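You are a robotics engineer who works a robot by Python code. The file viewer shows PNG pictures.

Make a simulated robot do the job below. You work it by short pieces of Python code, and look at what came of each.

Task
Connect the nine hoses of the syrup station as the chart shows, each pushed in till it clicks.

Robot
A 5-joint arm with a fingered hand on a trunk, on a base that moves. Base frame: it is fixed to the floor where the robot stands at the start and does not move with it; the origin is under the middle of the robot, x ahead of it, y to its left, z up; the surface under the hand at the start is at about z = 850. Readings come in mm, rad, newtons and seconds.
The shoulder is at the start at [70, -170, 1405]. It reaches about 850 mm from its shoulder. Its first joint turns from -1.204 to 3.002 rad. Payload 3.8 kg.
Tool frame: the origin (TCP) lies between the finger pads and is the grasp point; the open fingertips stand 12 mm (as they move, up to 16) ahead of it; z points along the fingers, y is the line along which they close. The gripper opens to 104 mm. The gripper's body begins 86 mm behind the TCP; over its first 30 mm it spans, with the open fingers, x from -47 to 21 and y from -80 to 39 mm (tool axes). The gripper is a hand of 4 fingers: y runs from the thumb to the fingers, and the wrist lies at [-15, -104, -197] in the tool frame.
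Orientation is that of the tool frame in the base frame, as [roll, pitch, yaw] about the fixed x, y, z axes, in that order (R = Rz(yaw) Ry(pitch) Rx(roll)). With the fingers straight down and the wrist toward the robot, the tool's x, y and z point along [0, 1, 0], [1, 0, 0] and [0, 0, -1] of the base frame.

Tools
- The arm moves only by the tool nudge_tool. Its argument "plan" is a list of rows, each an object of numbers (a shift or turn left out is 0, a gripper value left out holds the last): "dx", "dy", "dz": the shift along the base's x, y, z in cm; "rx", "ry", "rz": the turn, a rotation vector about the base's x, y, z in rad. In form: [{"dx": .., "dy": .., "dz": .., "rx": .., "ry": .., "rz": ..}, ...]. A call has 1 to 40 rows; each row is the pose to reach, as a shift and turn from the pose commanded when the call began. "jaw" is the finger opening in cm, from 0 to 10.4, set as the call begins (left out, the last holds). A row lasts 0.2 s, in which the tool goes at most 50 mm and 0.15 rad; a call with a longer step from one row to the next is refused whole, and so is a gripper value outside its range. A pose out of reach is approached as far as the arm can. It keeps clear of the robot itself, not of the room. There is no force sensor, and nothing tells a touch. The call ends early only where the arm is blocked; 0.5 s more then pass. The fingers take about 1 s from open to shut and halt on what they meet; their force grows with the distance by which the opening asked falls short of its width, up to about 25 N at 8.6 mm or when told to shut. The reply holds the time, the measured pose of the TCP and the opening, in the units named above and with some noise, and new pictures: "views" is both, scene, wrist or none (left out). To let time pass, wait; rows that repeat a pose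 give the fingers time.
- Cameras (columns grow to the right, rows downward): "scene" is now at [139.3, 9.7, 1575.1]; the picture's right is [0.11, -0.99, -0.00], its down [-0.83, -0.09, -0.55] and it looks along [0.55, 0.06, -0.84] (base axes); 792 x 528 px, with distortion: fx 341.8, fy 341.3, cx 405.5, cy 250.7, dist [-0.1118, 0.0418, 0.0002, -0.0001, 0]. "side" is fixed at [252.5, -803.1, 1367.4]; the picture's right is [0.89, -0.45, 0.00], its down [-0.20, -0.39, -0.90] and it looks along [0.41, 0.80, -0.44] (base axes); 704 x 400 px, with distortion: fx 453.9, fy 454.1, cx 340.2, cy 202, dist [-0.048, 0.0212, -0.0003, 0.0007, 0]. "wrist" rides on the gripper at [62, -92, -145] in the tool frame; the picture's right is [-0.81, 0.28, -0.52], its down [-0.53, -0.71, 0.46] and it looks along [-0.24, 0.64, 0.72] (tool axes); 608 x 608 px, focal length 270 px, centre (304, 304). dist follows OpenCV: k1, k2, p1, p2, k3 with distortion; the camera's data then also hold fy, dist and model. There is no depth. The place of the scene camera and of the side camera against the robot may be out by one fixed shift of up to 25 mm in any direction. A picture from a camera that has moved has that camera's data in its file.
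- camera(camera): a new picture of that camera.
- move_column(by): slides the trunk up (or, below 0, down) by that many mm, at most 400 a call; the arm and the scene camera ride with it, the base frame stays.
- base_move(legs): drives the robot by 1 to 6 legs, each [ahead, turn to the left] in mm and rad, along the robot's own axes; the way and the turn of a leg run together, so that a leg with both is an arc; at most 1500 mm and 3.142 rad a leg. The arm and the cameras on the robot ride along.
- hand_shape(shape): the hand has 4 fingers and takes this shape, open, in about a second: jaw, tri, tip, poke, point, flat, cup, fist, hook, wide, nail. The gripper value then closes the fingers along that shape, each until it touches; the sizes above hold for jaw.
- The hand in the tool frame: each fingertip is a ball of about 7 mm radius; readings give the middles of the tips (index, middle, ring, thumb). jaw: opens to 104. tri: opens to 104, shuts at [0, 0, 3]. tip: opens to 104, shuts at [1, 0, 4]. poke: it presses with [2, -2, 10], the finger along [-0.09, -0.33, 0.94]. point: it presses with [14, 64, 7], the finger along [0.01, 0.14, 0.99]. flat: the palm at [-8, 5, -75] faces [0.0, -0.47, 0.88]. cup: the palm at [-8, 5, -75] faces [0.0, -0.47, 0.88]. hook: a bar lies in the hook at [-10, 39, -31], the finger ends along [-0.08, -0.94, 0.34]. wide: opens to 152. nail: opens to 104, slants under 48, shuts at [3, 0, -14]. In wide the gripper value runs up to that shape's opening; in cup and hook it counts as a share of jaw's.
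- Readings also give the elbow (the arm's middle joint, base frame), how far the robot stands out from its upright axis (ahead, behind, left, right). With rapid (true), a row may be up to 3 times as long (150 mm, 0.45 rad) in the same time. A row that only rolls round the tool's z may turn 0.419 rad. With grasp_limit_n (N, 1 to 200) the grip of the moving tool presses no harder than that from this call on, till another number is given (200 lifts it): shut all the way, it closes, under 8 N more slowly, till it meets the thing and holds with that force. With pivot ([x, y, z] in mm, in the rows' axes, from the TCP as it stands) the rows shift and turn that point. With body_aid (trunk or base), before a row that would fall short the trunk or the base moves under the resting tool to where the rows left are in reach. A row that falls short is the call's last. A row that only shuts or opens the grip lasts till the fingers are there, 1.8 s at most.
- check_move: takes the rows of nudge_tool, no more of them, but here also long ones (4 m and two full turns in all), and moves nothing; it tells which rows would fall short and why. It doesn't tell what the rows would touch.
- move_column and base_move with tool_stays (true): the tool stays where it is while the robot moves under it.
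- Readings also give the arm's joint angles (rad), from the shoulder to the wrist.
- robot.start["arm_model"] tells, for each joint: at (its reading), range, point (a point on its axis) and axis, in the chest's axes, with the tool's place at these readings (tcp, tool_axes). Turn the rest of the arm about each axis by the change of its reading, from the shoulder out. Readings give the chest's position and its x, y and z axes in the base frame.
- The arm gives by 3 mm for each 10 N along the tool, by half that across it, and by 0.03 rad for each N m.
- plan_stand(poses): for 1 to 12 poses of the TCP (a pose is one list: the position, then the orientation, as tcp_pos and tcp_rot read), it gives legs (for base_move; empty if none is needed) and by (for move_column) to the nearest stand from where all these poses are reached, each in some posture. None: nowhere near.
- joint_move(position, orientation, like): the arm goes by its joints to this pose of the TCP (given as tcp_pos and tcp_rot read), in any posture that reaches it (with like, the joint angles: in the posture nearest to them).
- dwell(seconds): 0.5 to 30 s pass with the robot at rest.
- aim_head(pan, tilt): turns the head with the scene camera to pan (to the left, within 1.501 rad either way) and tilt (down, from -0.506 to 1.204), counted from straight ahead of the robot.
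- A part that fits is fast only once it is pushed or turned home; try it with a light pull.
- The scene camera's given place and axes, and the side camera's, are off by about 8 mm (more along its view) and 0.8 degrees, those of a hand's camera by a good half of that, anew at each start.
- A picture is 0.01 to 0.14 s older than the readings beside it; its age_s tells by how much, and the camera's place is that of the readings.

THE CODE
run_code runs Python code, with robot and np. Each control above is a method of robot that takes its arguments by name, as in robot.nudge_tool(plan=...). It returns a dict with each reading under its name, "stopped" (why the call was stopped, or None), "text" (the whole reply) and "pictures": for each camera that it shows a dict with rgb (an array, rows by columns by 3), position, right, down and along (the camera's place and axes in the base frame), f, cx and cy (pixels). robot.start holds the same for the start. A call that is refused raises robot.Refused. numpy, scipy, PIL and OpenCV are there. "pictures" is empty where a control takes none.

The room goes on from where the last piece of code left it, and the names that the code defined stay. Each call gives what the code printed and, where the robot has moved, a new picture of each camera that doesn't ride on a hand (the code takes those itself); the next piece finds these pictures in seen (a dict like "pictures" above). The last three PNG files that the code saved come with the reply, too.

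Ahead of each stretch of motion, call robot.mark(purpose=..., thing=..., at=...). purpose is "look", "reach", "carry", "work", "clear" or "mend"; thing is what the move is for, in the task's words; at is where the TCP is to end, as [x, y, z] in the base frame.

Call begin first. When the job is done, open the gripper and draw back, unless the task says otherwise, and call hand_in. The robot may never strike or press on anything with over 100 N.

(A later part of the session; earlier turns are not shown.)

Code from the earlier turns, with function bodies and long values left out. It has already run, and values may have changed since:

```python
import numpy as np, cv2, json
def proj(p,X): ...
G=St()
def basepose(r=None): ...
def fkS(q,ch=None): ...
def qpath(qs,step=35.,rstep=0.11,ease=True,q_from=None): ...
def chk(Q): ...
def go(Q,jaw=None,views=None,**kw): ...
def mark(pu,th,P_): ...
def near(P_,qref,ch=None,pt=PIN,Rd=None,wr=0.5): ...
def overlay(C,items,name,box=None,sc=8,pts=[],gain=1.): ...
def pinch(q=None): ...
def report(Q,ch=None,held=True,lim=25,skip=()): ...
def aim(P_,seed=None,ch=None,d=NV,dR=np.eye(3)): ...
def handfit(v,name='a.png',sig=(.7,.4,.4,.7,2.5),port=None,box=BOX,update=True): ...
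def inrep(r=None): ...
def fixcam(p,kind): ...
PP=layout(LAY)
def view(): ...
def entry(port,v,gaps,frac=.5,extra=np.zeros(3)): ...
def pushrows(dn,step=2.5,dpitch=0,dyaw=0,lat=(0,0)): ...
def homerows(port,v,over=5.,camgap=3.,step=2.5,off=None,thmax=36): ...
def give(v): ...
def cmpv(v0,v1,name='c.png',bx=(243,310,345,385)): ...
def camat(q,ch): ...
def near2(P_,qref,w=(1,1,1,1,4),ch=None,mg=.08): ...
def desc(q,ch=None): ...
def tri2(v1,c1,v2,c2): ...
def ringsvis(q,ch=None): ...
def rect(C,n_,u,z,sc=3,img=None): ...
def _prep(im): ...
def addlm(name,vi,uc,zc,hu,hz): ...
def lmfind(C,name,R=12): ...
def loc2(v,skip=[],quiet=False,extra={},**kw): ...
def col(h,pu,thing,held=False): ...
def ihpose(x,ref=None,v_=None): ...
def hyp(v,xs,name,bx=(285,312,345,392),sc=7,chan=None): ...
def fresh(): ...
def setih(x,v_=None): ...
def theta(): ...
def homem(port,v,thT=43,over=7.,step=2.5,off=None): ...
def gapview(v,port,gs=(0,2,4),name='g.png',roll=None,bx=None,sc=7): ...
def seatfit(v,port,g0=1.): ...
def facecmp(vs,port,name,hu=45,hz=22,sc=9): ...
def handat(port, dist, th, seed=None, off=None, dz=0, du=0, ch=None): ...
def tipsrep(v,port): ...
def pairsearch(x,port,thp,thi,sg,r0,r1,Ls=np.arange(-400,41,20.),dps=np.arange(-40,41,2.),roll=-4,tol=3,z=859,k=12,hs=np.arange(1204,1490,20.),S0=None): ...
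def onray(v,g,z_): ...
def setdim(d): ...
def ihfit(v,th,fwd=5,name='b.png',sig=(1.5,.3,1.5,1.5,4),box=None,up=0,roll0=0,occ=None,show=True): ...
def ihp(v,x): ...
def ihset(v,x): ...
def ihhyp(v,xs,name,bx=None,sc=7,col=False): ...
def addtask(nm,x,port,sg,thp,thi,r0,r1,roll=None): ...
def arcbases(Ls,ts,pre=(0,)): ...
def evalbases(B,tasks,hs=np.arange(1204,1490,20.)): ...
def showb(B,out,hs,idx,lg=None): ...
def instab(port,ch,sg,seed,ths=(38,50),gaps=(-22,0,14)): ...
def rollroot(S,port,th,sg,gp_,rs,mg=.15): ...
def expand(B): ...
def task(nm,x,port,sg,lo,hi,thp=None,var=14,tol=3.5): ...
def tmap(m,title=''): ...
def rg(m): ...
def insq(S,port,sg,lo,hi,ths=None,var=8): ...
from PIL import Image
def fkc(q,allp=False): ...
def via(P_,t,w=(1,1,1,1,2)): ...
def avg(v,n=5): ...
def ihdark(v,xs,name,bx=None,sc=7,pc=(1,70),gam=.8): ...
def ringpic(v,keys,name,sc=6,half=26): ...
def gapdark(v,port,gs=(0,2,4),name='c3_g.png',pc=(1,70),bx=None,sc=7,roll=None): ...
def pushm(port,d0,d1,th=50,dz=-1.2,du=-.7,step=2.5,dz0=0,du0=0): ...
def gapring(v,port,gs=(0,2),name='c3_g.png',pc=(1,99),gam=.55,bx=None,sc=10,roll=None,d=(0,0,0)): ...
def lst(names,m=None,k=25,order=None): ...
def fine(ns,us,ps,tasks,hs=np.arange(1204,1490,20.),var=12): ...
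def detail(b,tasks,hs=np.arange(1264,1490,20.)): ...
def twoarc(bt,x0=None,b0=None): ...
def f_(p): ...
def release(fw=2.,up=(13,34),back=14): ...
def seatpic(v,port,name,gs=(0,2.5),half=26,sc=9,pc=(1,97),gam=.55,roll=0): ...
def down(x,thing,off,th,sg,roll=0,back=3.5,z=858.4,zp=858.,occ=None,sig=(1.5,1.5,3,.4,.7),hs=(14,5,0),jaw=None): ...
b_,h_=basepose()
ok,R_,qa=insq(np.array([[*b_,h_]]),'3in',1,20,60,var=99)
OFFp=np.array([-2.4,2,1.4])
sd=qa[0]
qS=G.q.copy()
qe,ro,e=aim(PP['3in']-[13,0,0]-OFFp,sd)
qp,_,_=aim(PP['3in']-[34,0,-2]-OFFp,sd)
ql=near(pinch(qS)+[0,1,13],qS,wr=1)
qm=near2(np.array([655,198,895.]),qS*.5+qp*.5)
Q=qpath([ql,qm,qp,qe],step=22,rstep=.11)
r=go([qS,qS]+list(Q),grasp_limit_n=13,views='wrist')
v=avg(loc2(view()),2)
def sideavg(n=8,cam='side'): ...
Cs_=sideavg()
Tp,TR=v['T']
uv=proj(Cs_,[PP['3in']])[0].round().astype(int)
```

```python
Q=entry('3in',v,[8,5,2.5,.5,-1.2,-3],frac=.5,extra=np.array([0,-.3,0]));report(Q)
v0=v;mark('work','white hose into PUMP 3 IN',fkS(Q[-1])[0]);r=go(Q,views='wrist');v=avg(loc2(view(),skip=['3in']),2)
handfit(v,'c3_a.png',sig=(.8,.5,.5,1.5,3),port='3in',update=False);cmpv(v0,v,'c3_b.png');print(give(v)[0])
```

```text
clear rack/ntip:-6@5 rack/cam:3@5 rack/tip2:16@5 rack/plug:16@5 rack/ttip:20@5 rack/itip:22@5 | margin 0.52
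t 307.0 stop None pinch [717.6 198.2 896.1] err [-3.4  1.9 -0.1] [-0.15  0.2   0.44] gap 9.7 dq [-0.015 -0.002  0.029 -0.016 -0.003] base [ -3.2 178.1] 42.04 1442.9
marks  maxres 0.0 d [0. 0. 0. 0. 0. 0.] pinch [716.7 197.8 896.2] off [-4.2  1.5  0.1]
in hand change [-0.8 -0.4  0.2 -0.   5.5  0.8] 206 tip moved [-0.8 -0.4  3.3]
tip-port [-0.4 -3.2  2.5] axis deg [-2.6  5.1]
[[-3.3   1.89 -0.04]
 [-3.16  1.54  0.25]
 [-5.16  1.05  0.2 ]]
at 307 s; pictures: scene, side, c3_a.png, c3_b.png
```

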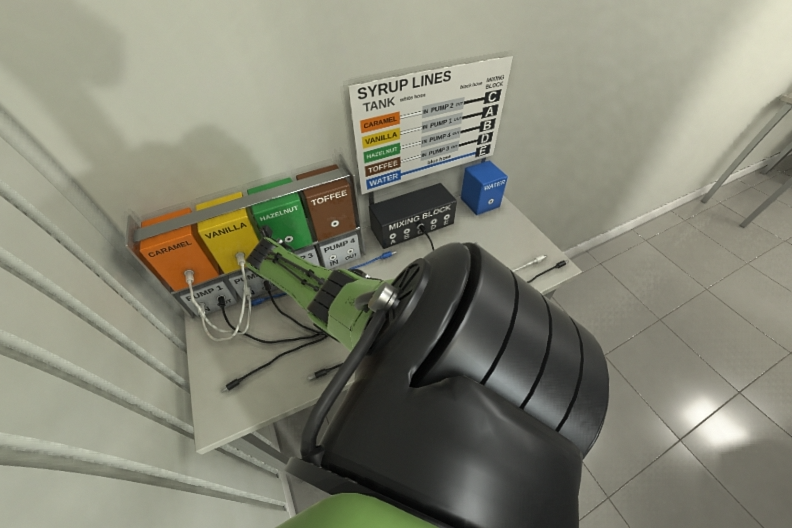

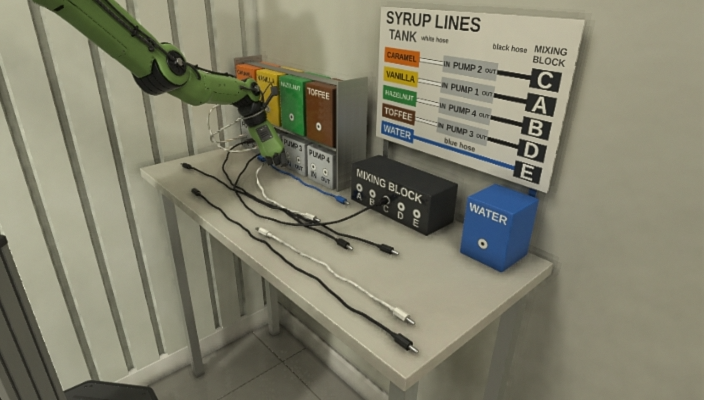

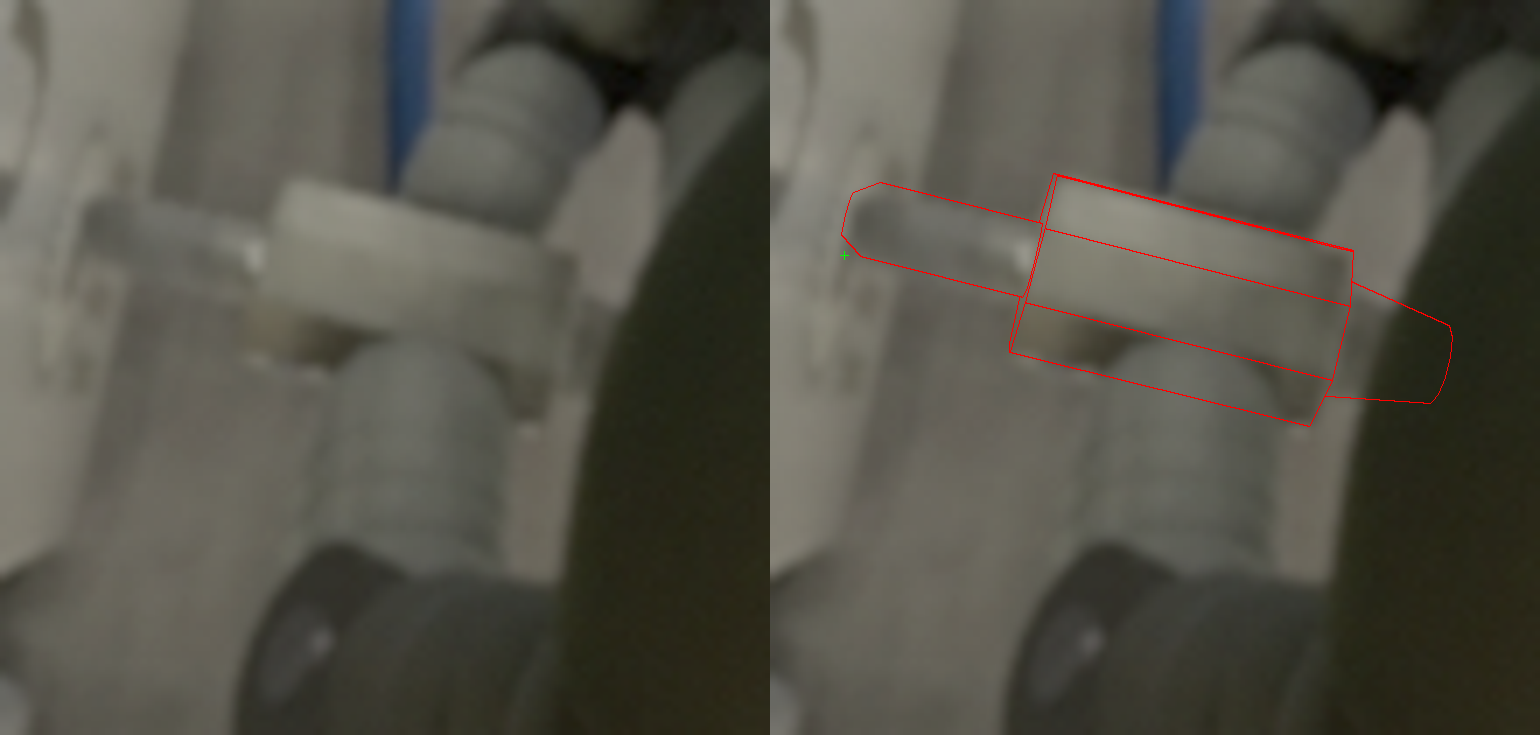

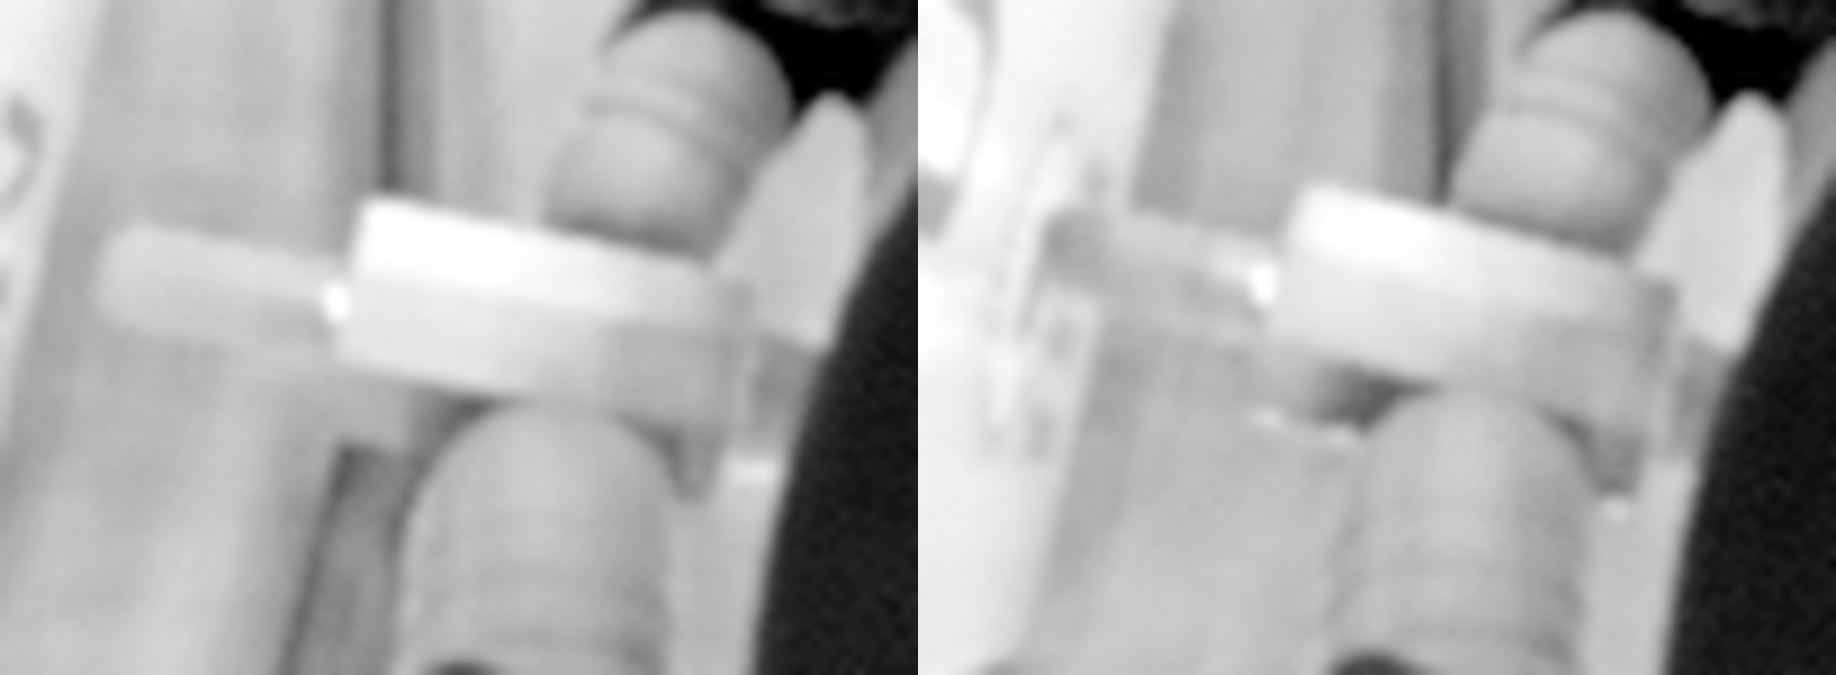

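```python
avg(v,8);Cs_=sideavg();Tp,TR=v['T'];uv=proj(Cs_,[PP['3in']])[0].round().astype(int)
overlay(Cs_,[(Tp+TR@G.c,TR@G.Rp)],'c3_a.png',box=(uv[0]-28,uv[1]-18,uv[0]+22,uv[1]+24),sc=16,pts=[PP['3in'],PP['3out'],PP['4in']],gain=1.4)
def stretch(I,bx,sc=12,pc=(1,99)):
    w_=I[bx[1]:bx[3],bx[0]:bx[2]].astype(float);lo,hi=np.percentile(w_,pc);return cv2.resize((np.clip((w_-lo)/(hi-lo),0,1)*255).astype(np.uint8),None,fx=sc,fy=sc,interpolation=cv2.INTER_CUBIC)
bx=(225,305,285,370);im=stretch(v['avg'],bx,13);im2=im.copy();t=np.linspace(0,2*np.pi,50)
for R_ in (3.8,10.8):
    for a_ in (proj(v['C'],PP['3in']+np.c_[0*t,R_*np.cos(t),R_*np.sin(t)])-[bx[0],bx[1]]+.5)*13: cv2.circle(im2,tuple(a_.round().astype(int).tolist()),1,(0,255,0),-1)
Image.fromarray(np.hstack([im,im2])).save('c3_b.png');Image.fromarray(v['C']['rgb']).resize((1216,1216),Image.LANCZOS).save('c3_w.png');print(v['C']['position'])
```

```text
[ 725.28  208.18 1055.49]
at 307 s; pictures: c3_a.png, c3_b.png, c3_w.png
```

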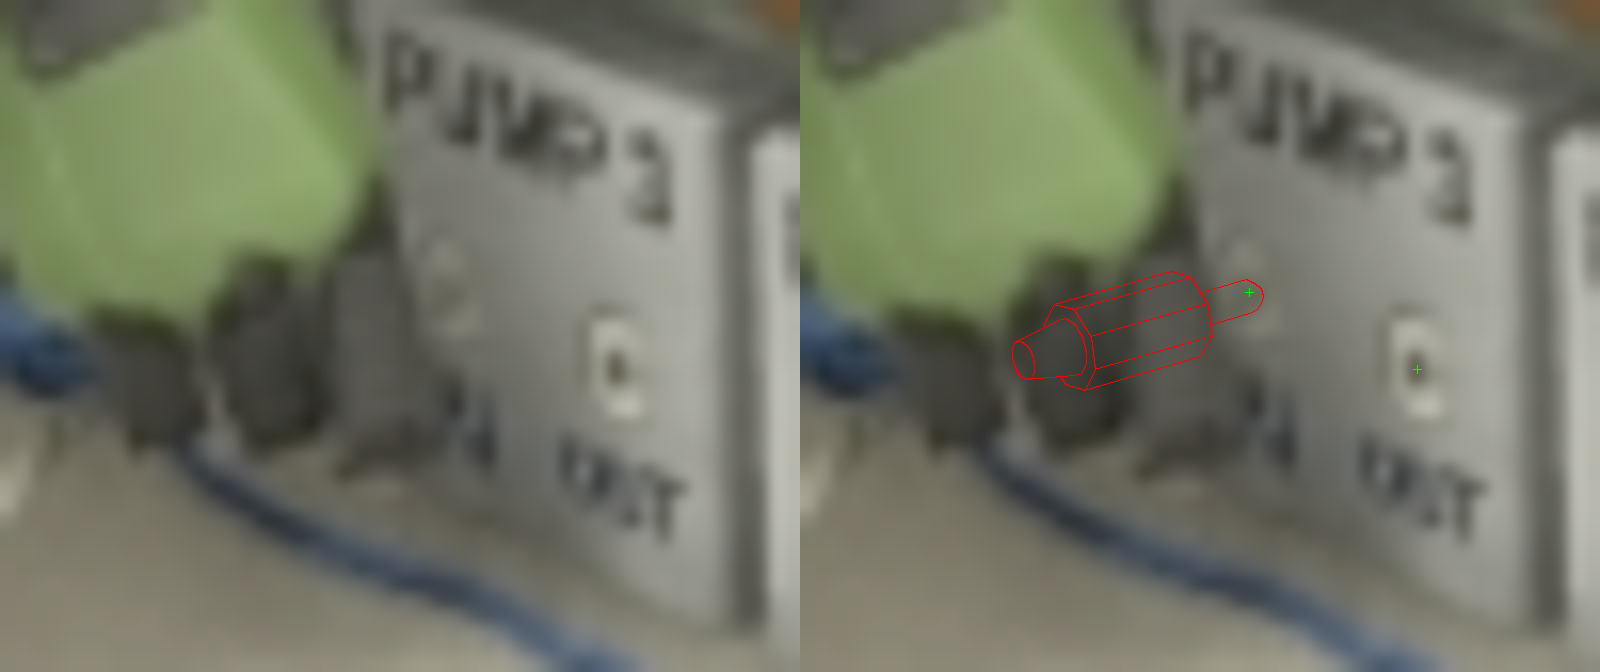

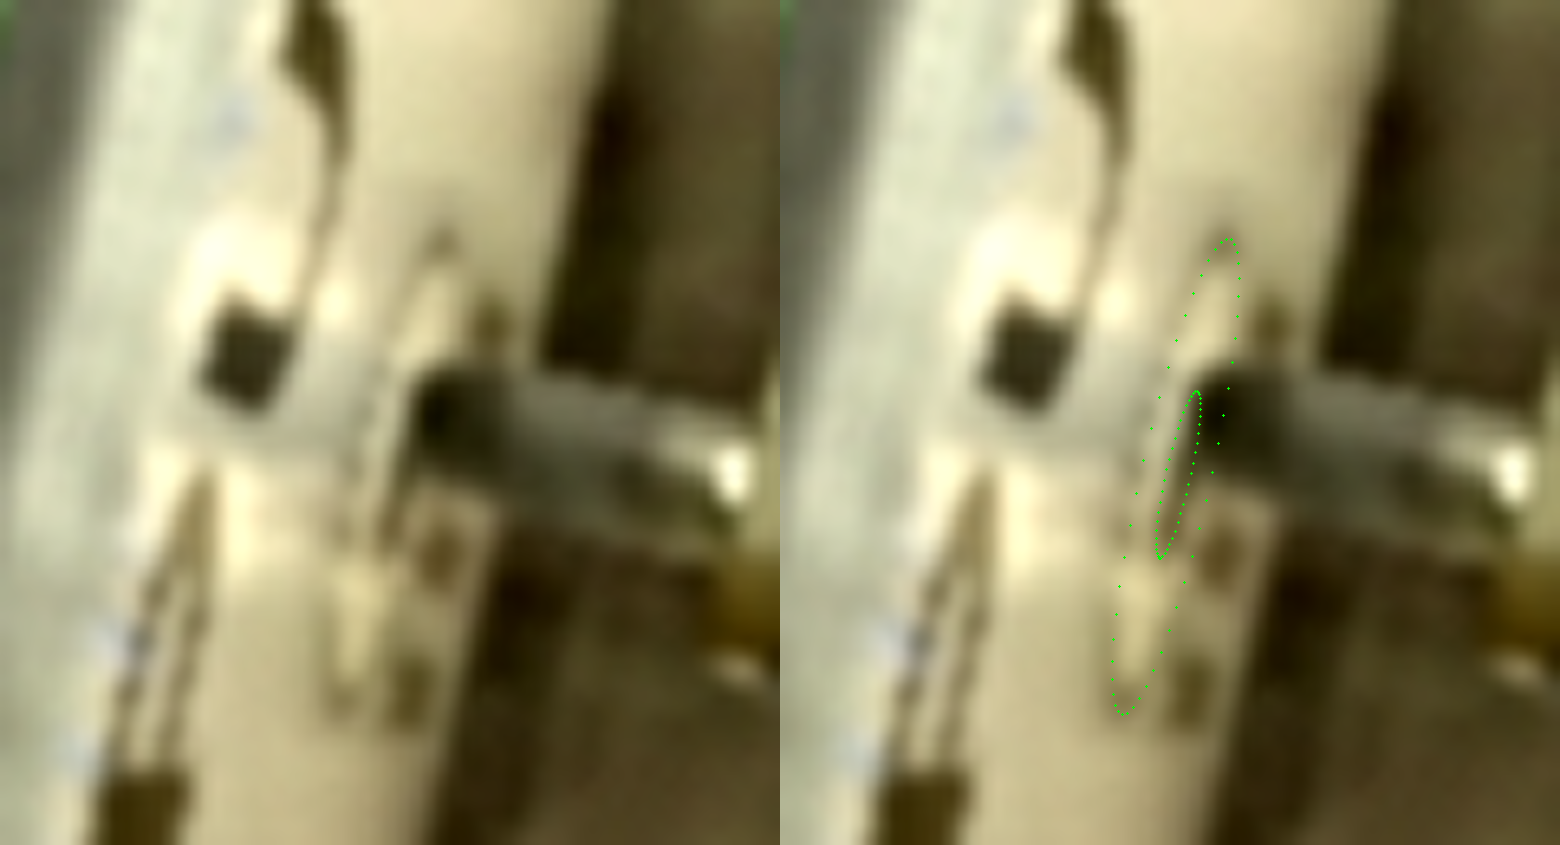

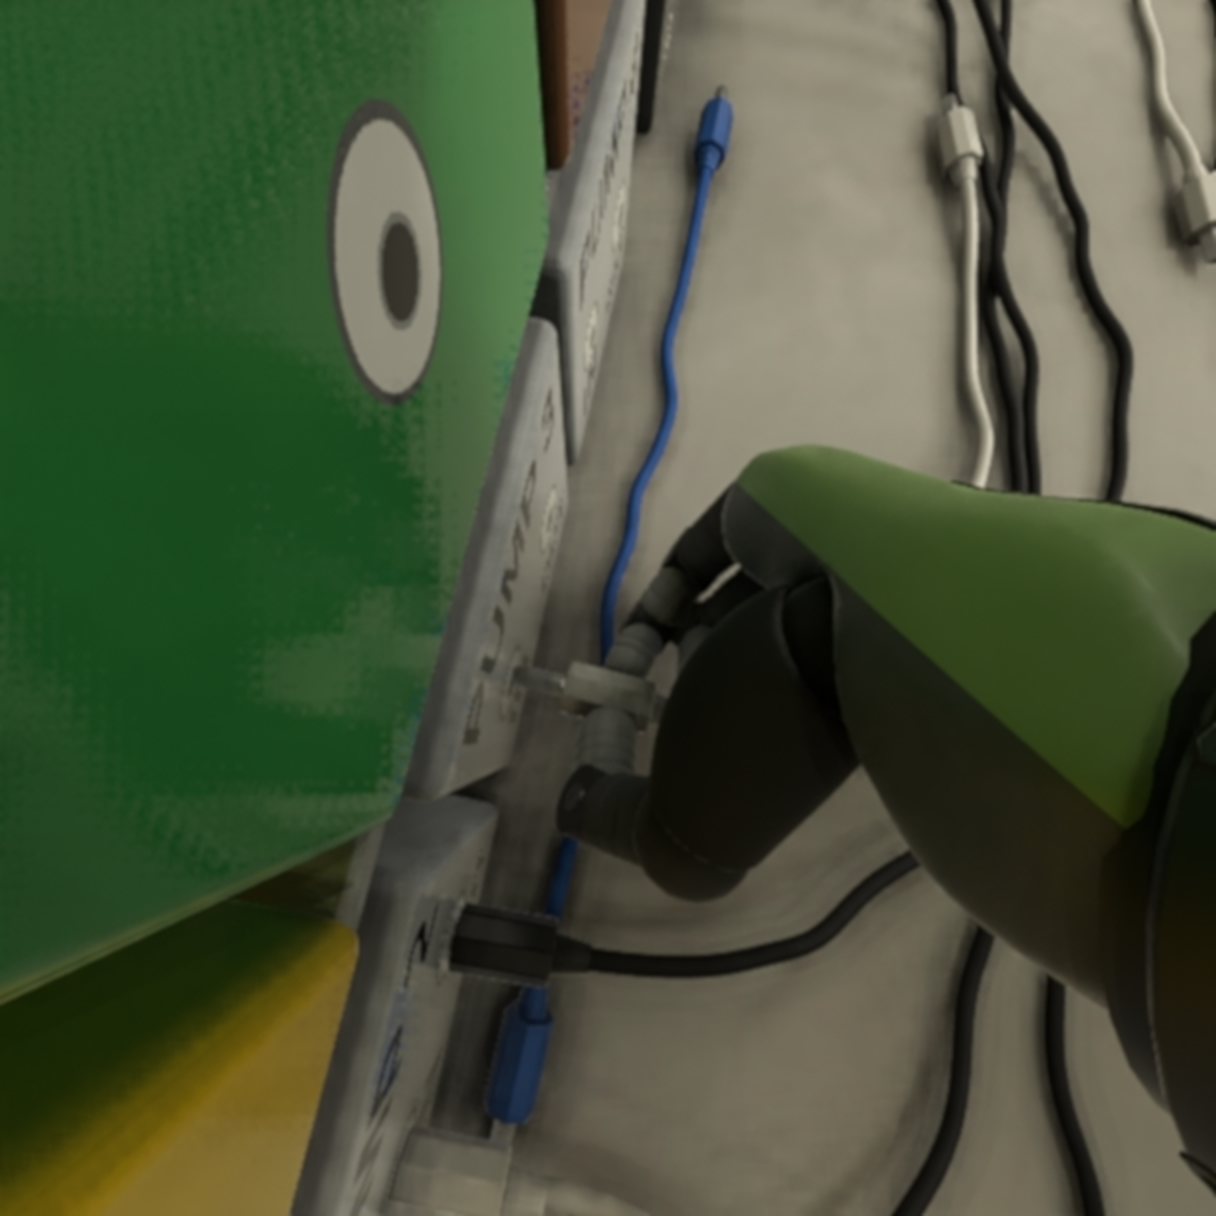

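```python
Q=pushrows(-4.2,step=2.5,lat=(1.3,0));mark('mend','white hose into PUMP 3 IN',fkS(Q[-1])[0]);v1=v;r=go(Q,views='wrist');v=avg(loc2(view()),6)
def tipview(v,port,name='c3_b.png',sc=13,items=None):
    uv=proj(v['C'],[PP[port]])[0].round().astype(int);bx=(uv[0]-22,uv[1]-30,uv[0]+42,uv[1]+30);C=dict(v['C']);w_=v['avg'][bx[1]:bx[3],bx[0]:bx[2]];lo,hi=np.percentile(w_,(1,99));C['rgb']=(np.clip((v['avg']-lo)/(hi-lo),0,1)*255).astype(np.uint8)
    Tp,TR=v['T'];im=overlay(C,items or [(Tp+TR@G.c,TR@G.Rp)],None,box=bx,sc=sc).copy();t=np.linspace(0,2*np.pi,50);w=im.shape[1]//2
    for R_ in (3.8,10.8):
        for a_ in (proj(v['C'],PP[port]+np.c_[0*t,R_*np.cos(t),R_*np.sin(t)])-[bx[0],bx[1]]+.5)*sc+[w,0]: cv2.circle(im,tuple(a_.round().astype(int).tolist()),1,(0,255,0),-1)
    Image.fromarray(im).save(name)
handfit(v,'c3_a.png',sig=(.8,.5,.3,3,1),port='3in');tipview(v,'3in');print(give(v)[0])
```

```text
t 307.9 stop None pinch [714.3 200.2 897.3] err [-2.4  2.5  1.1] [-0.04  0.    0.54] gap 8.7 dq [-0.012 -0.003  0.024 -0.012 -0.002] base [ -3.2 178.1] 42.04 1442.9
marks p3m maxres 0.01 d [-0.1  0.2 -0.1 -0.  -0.   0. ] pinch [713.7 199.8 896.3] off [-3.   2.1  0.2]
in hand change [ 0.1 -0.3 -0.  -2.1  0.5  0. ] 221 tip moved [ 0.  -1.4  0.3]
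tip-port [-2.5 -0.5 -0.3] axis deg [-1.6  0.1]
[[-2.36  2.52  1.14]
 [-3.16  2.22 -0.14]
 [-3.42  1.27 -0.57]]
at 311 s; pictures: scene, side, c3_a.png, c3_b.png
```

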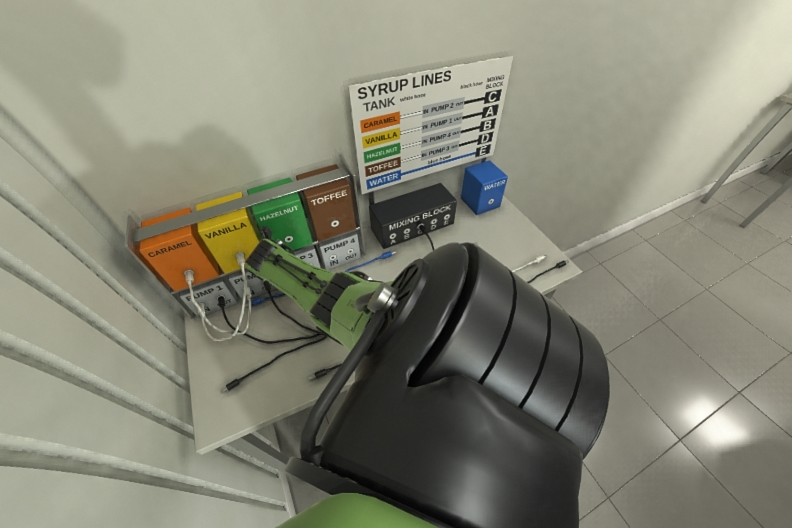

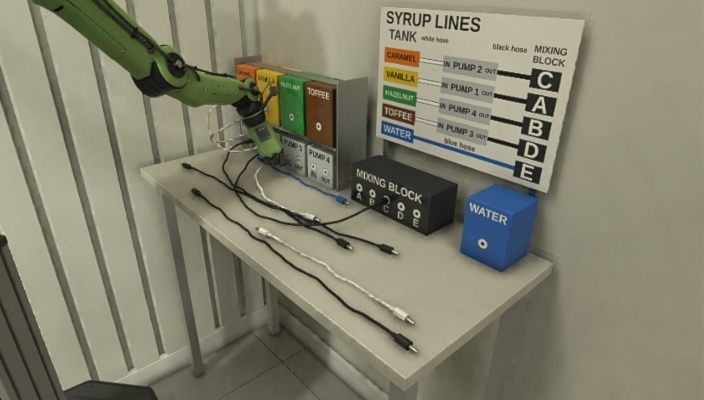

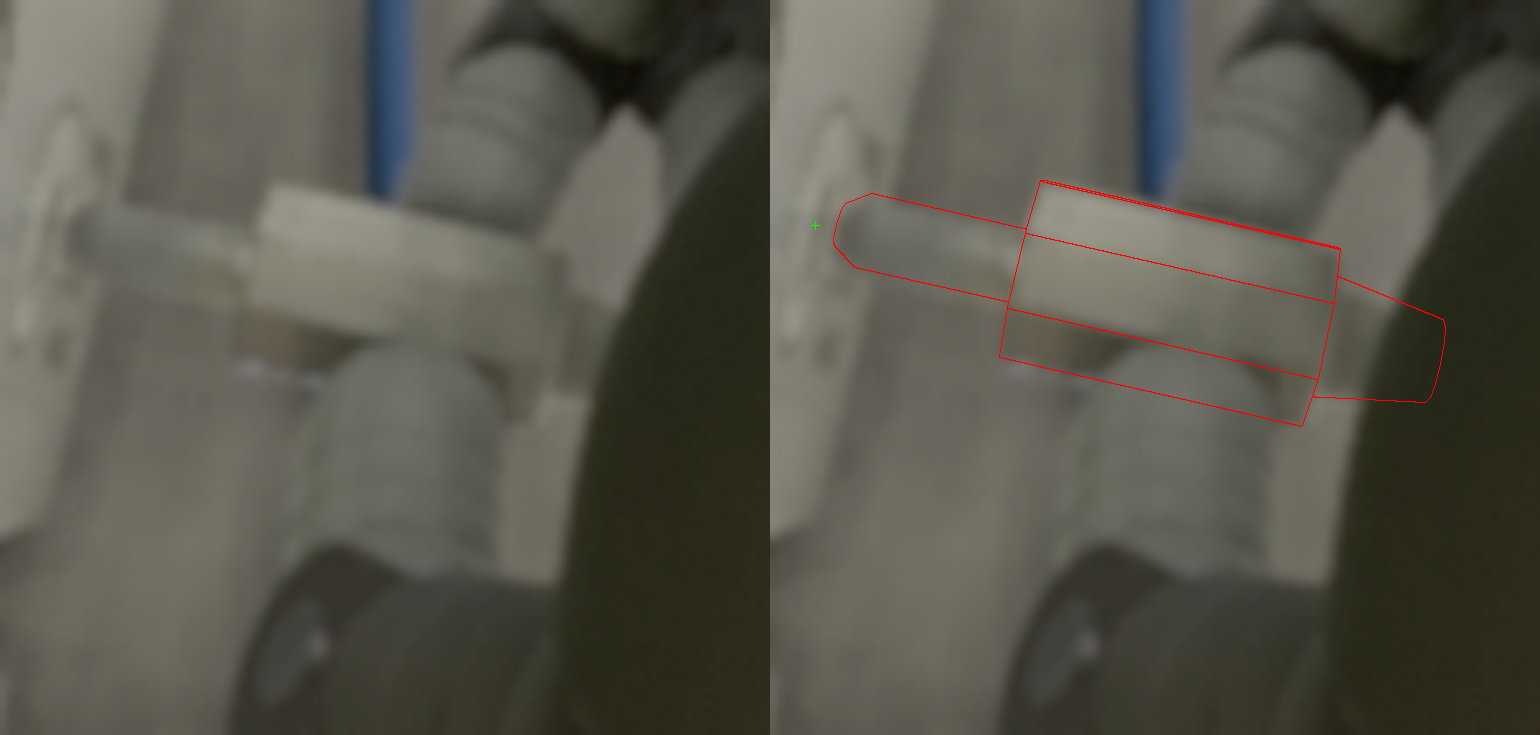

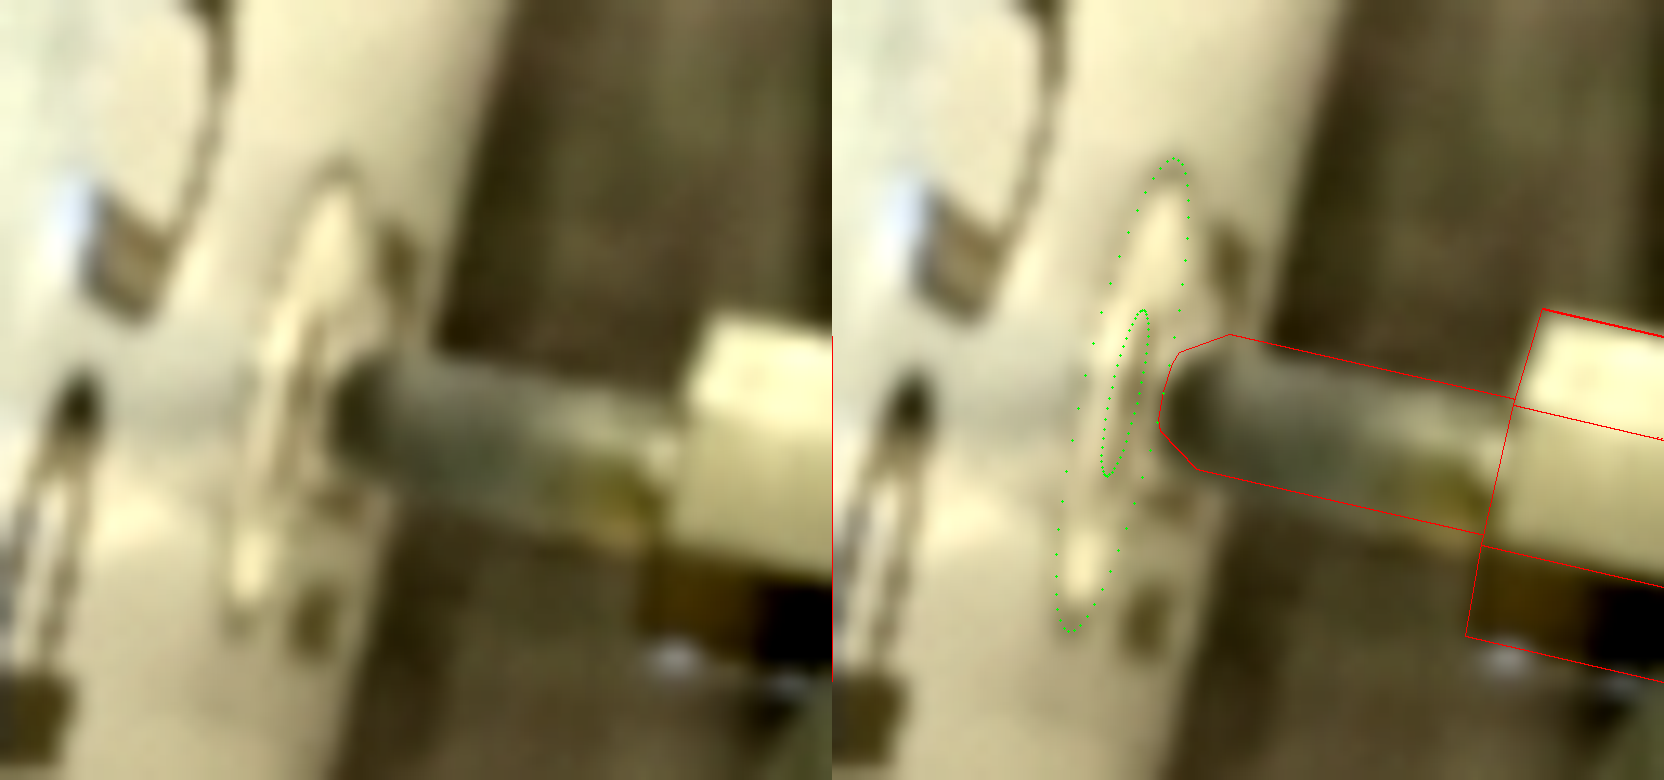

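```python
Q=pushrows(6.5,step=1.7,lat=(.6,-.3));mark('work','white hose into PUMP 3 IN',fkS(Q[-1])[0]);v1=v;r=go(Q,views='wrist');v=avg(loc2(view(),skip=['3in']),4)
handfit(v,'c3_a.png',sig=(.8,.5,.3,3,1),port='3in',update=False);tipview(v,'3in');print(give(v)[0])
```

```text
t 313.2 stop None pinch [719.7 200.7 896.3] err [-3.5  2.6  0.5] [ 0.11 -0.16  0.38] gap 9.4 dq [-0.019 -0.003  0.033 -0.011  0.   ] base [ -3.2 178.1] 42.04 1442.9
marks  maxres 0.0 d [0. 0. 0. 0. 0. 0.] pinch [719.6 199.9 896.3] off [-3.6  1.6  0.4]
in hand change [-0.1 -0.1 -0.1 -0.6  0.3  0.8] 181 tip moved [-0.1 -0.4  0.1]
tip-port [ 3.3 -0.8 -0.5] axis deg [-2.3  0.1]
[[-3.48  2.51  0.49]
 [-3.28  1.6  -0.62]
 [-3.66  0.75  0.4 ]]
at 313 s; pictures: scene, side, c3_a.png, c3_b.png
```

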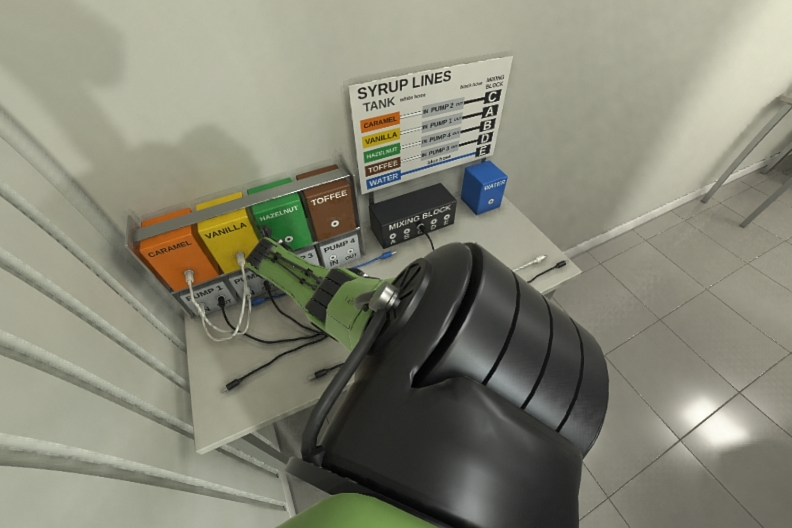

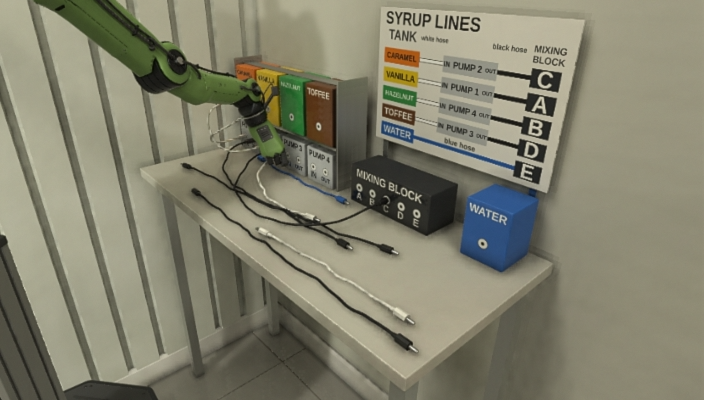

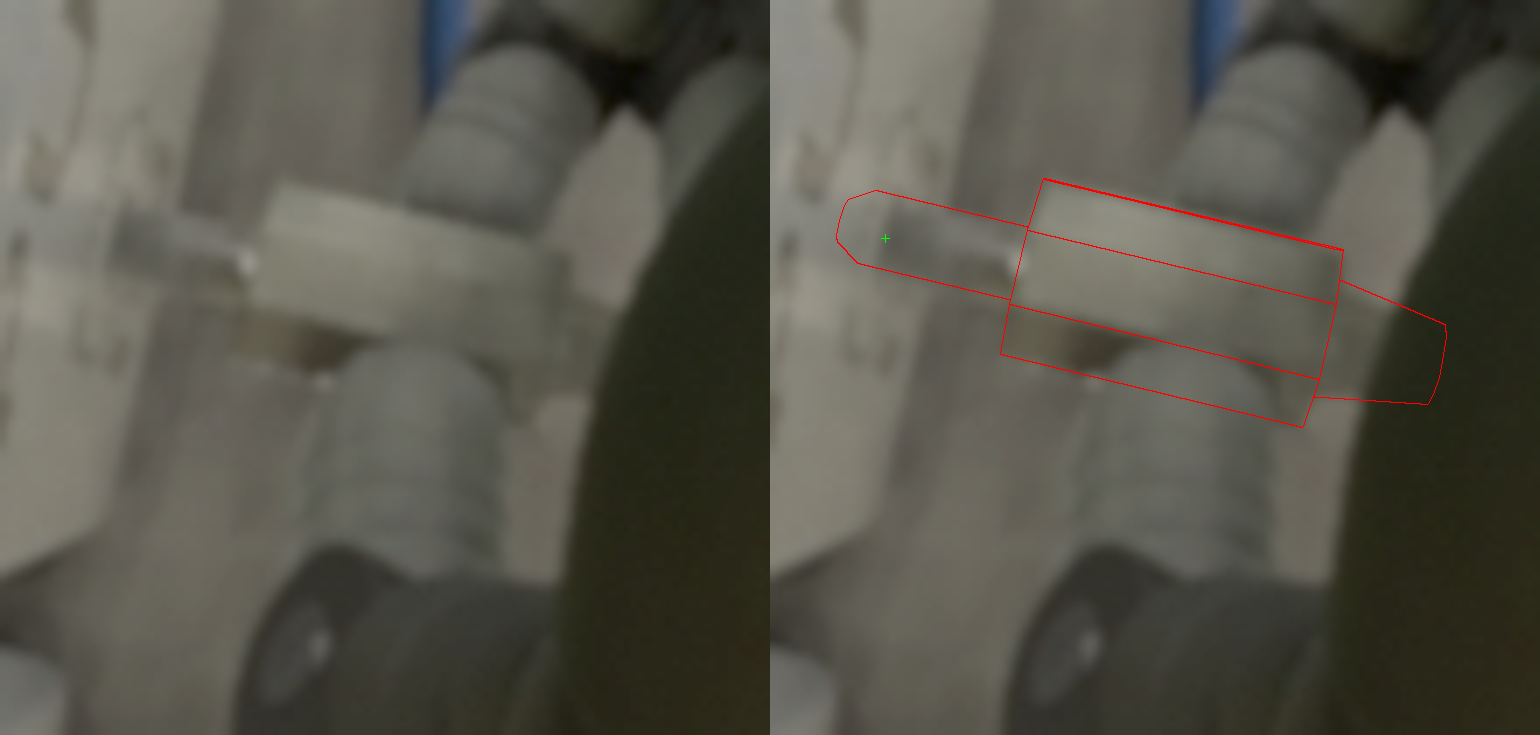

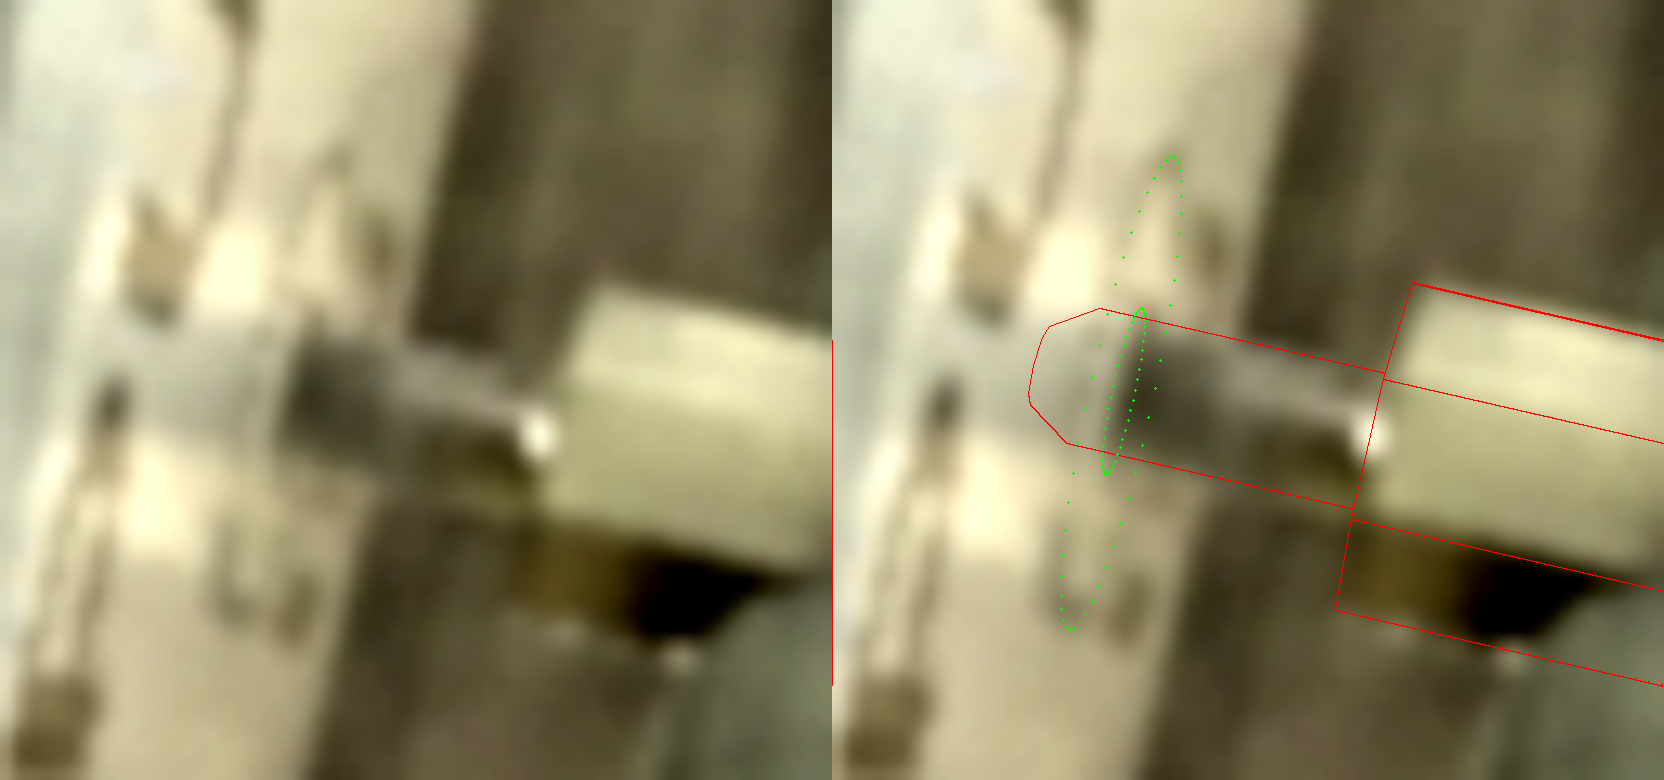

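```python
Q=homerows('3in',v,over=10,camgap=4,off=[0,1.9,.6]);report(Q,held=False)
for q in Q: print(desc(q)[:110])
```

```text
swivel 5 cam gap 4.994063459616314 travel [18.4 -0.9  0.6] axis from [ 0.6 -4.1] roll 31.048954346009207
clear rack/cam:-5@7 rack/tip2:-3@7 rack/ttip:-1@7 rack/itip:1@7 rack/idip:6@7 rack/imid:10@7 rack/tmid:12@7 rack/ipip:15@7 rack/mdip:20@7 rack/mpip:24@7 rack/tbase:24@7 | margin 0.51
q [ 0.57  0.4   0.65 -1.12  2.46] pinch [725. 198. 896.] az 0 el -3 roll 28 cam [ 732.  212. 1076.] wrist [ 64
q [ 0.57  0.4   0.65 -1.11  2.47] pinch [728. 198. 896.] az 0 el -2 roll 29 cam [ 732.  210. 1076.] wrist [ 64
q [ 0.57  0.4   0.64 -1.09  2.48] pinch [730. 198. 896.] az 0 el -1 roll 29 cam [ 732.  209. 1076.] wrist [ 64
q [ 0.57  0.41  0.64 -1.07  2.48] pinch [732. 198. 896.] az 0 el -1 roll 30 cam [ 732.  208. 1076.] wrist [ 64
q [ 0.57  0.41  0.64 -1.05  2.49] pinch [735. 197. 896.] az 0 el 0 roll 30 cam [ 732.  206. 1076.] wrist [ 641
q [ 0.57  0.41  0.62 -1.04  2.49] pinch [737. 197. 896.] az 0 el 0 roll 30 cam [ 733.  205. 1076.] wrist [ 642
q [ 0.59  0.41  0.6  -1.03  2.49] pinch [739. 197. 896.] az 0 el 0 roll 30 cam [ 736.  205. 1076.] wrist [ 645
q [ 0.6   0.41  0.57 -1.01  2.48] pinch [741. 197. 896.] az 0 el 0 roll 31 cam [ 738.  205. 1076.] wrist [ 647
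at 313 s; pictures: none, as the robot has not moved
```

```python
Q=homerows('3in',v,over=12,camgap=7,off=[0,1.9,.7]);print([round(float(pinch(q)[0]),1) for q in Q])
mark('work','white hose into PUMP 3 IN',fkS(Q[-1])[0]);go(Q[:4]);r=go(Q[4:],grasp_limit_n=23,views='wrist');v=avg(loc2(view(),skip=['3in']),3)
tipview(v,'3in');gapring(v,'3in',(0,3),'c3_a.png',gam=.9,bx=(255,315,340,385),sc=7);print(give(v)[0],r['fingertips'])
```

```text
swivel 1 cam gap 7.467835664693439 travel [20.4 -0.9  0.5] axis from [ 1.2 -4.9] roll 31.74845798436824
[725.4, 727.7, 729.9, 732.2, 734.4, 736.7, 739.0, 741.2, 743.5]
t 314.4 stop None pinch [726.7 198.8 896.2] err [-5.6  1.2  0.2] [-0.2   0.18  0.35] gap 9.5 dq [-0.019 -0.005  0.037 -0.022  0.003] base [ -3.2 178.1] 42.04 1442.9
t 315.7 stop None pinch [734.1 197.5 896.7] err [-9.5  0.2  0.7] [-0.22  0.26  0.08] gap 8.8 dq [-0.031 -0.005  0.053 -0.03   0.01 ] base [ -3.2 178.1] 42.04 1442.9
marks  maxres 0.0 d [0. 0. 0. 0. 0. 0.] pinch [733.9 197.5 895.7] off [-9.6  0.2 -0.2]
[[-9.42  0.2   0.74]
 [-7.24  1.38 -2.5 ]
 [-9.76  0.12 -1.24]] [[3.1, 11.5, -14.8], [-8.0, -1.7, -58.3], [-25.5, -4.9, -66.4], [0.9, -13.3, -14.3]]
at 316 s; pictures: scene, side, c3_b.png, c3_a.png
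```

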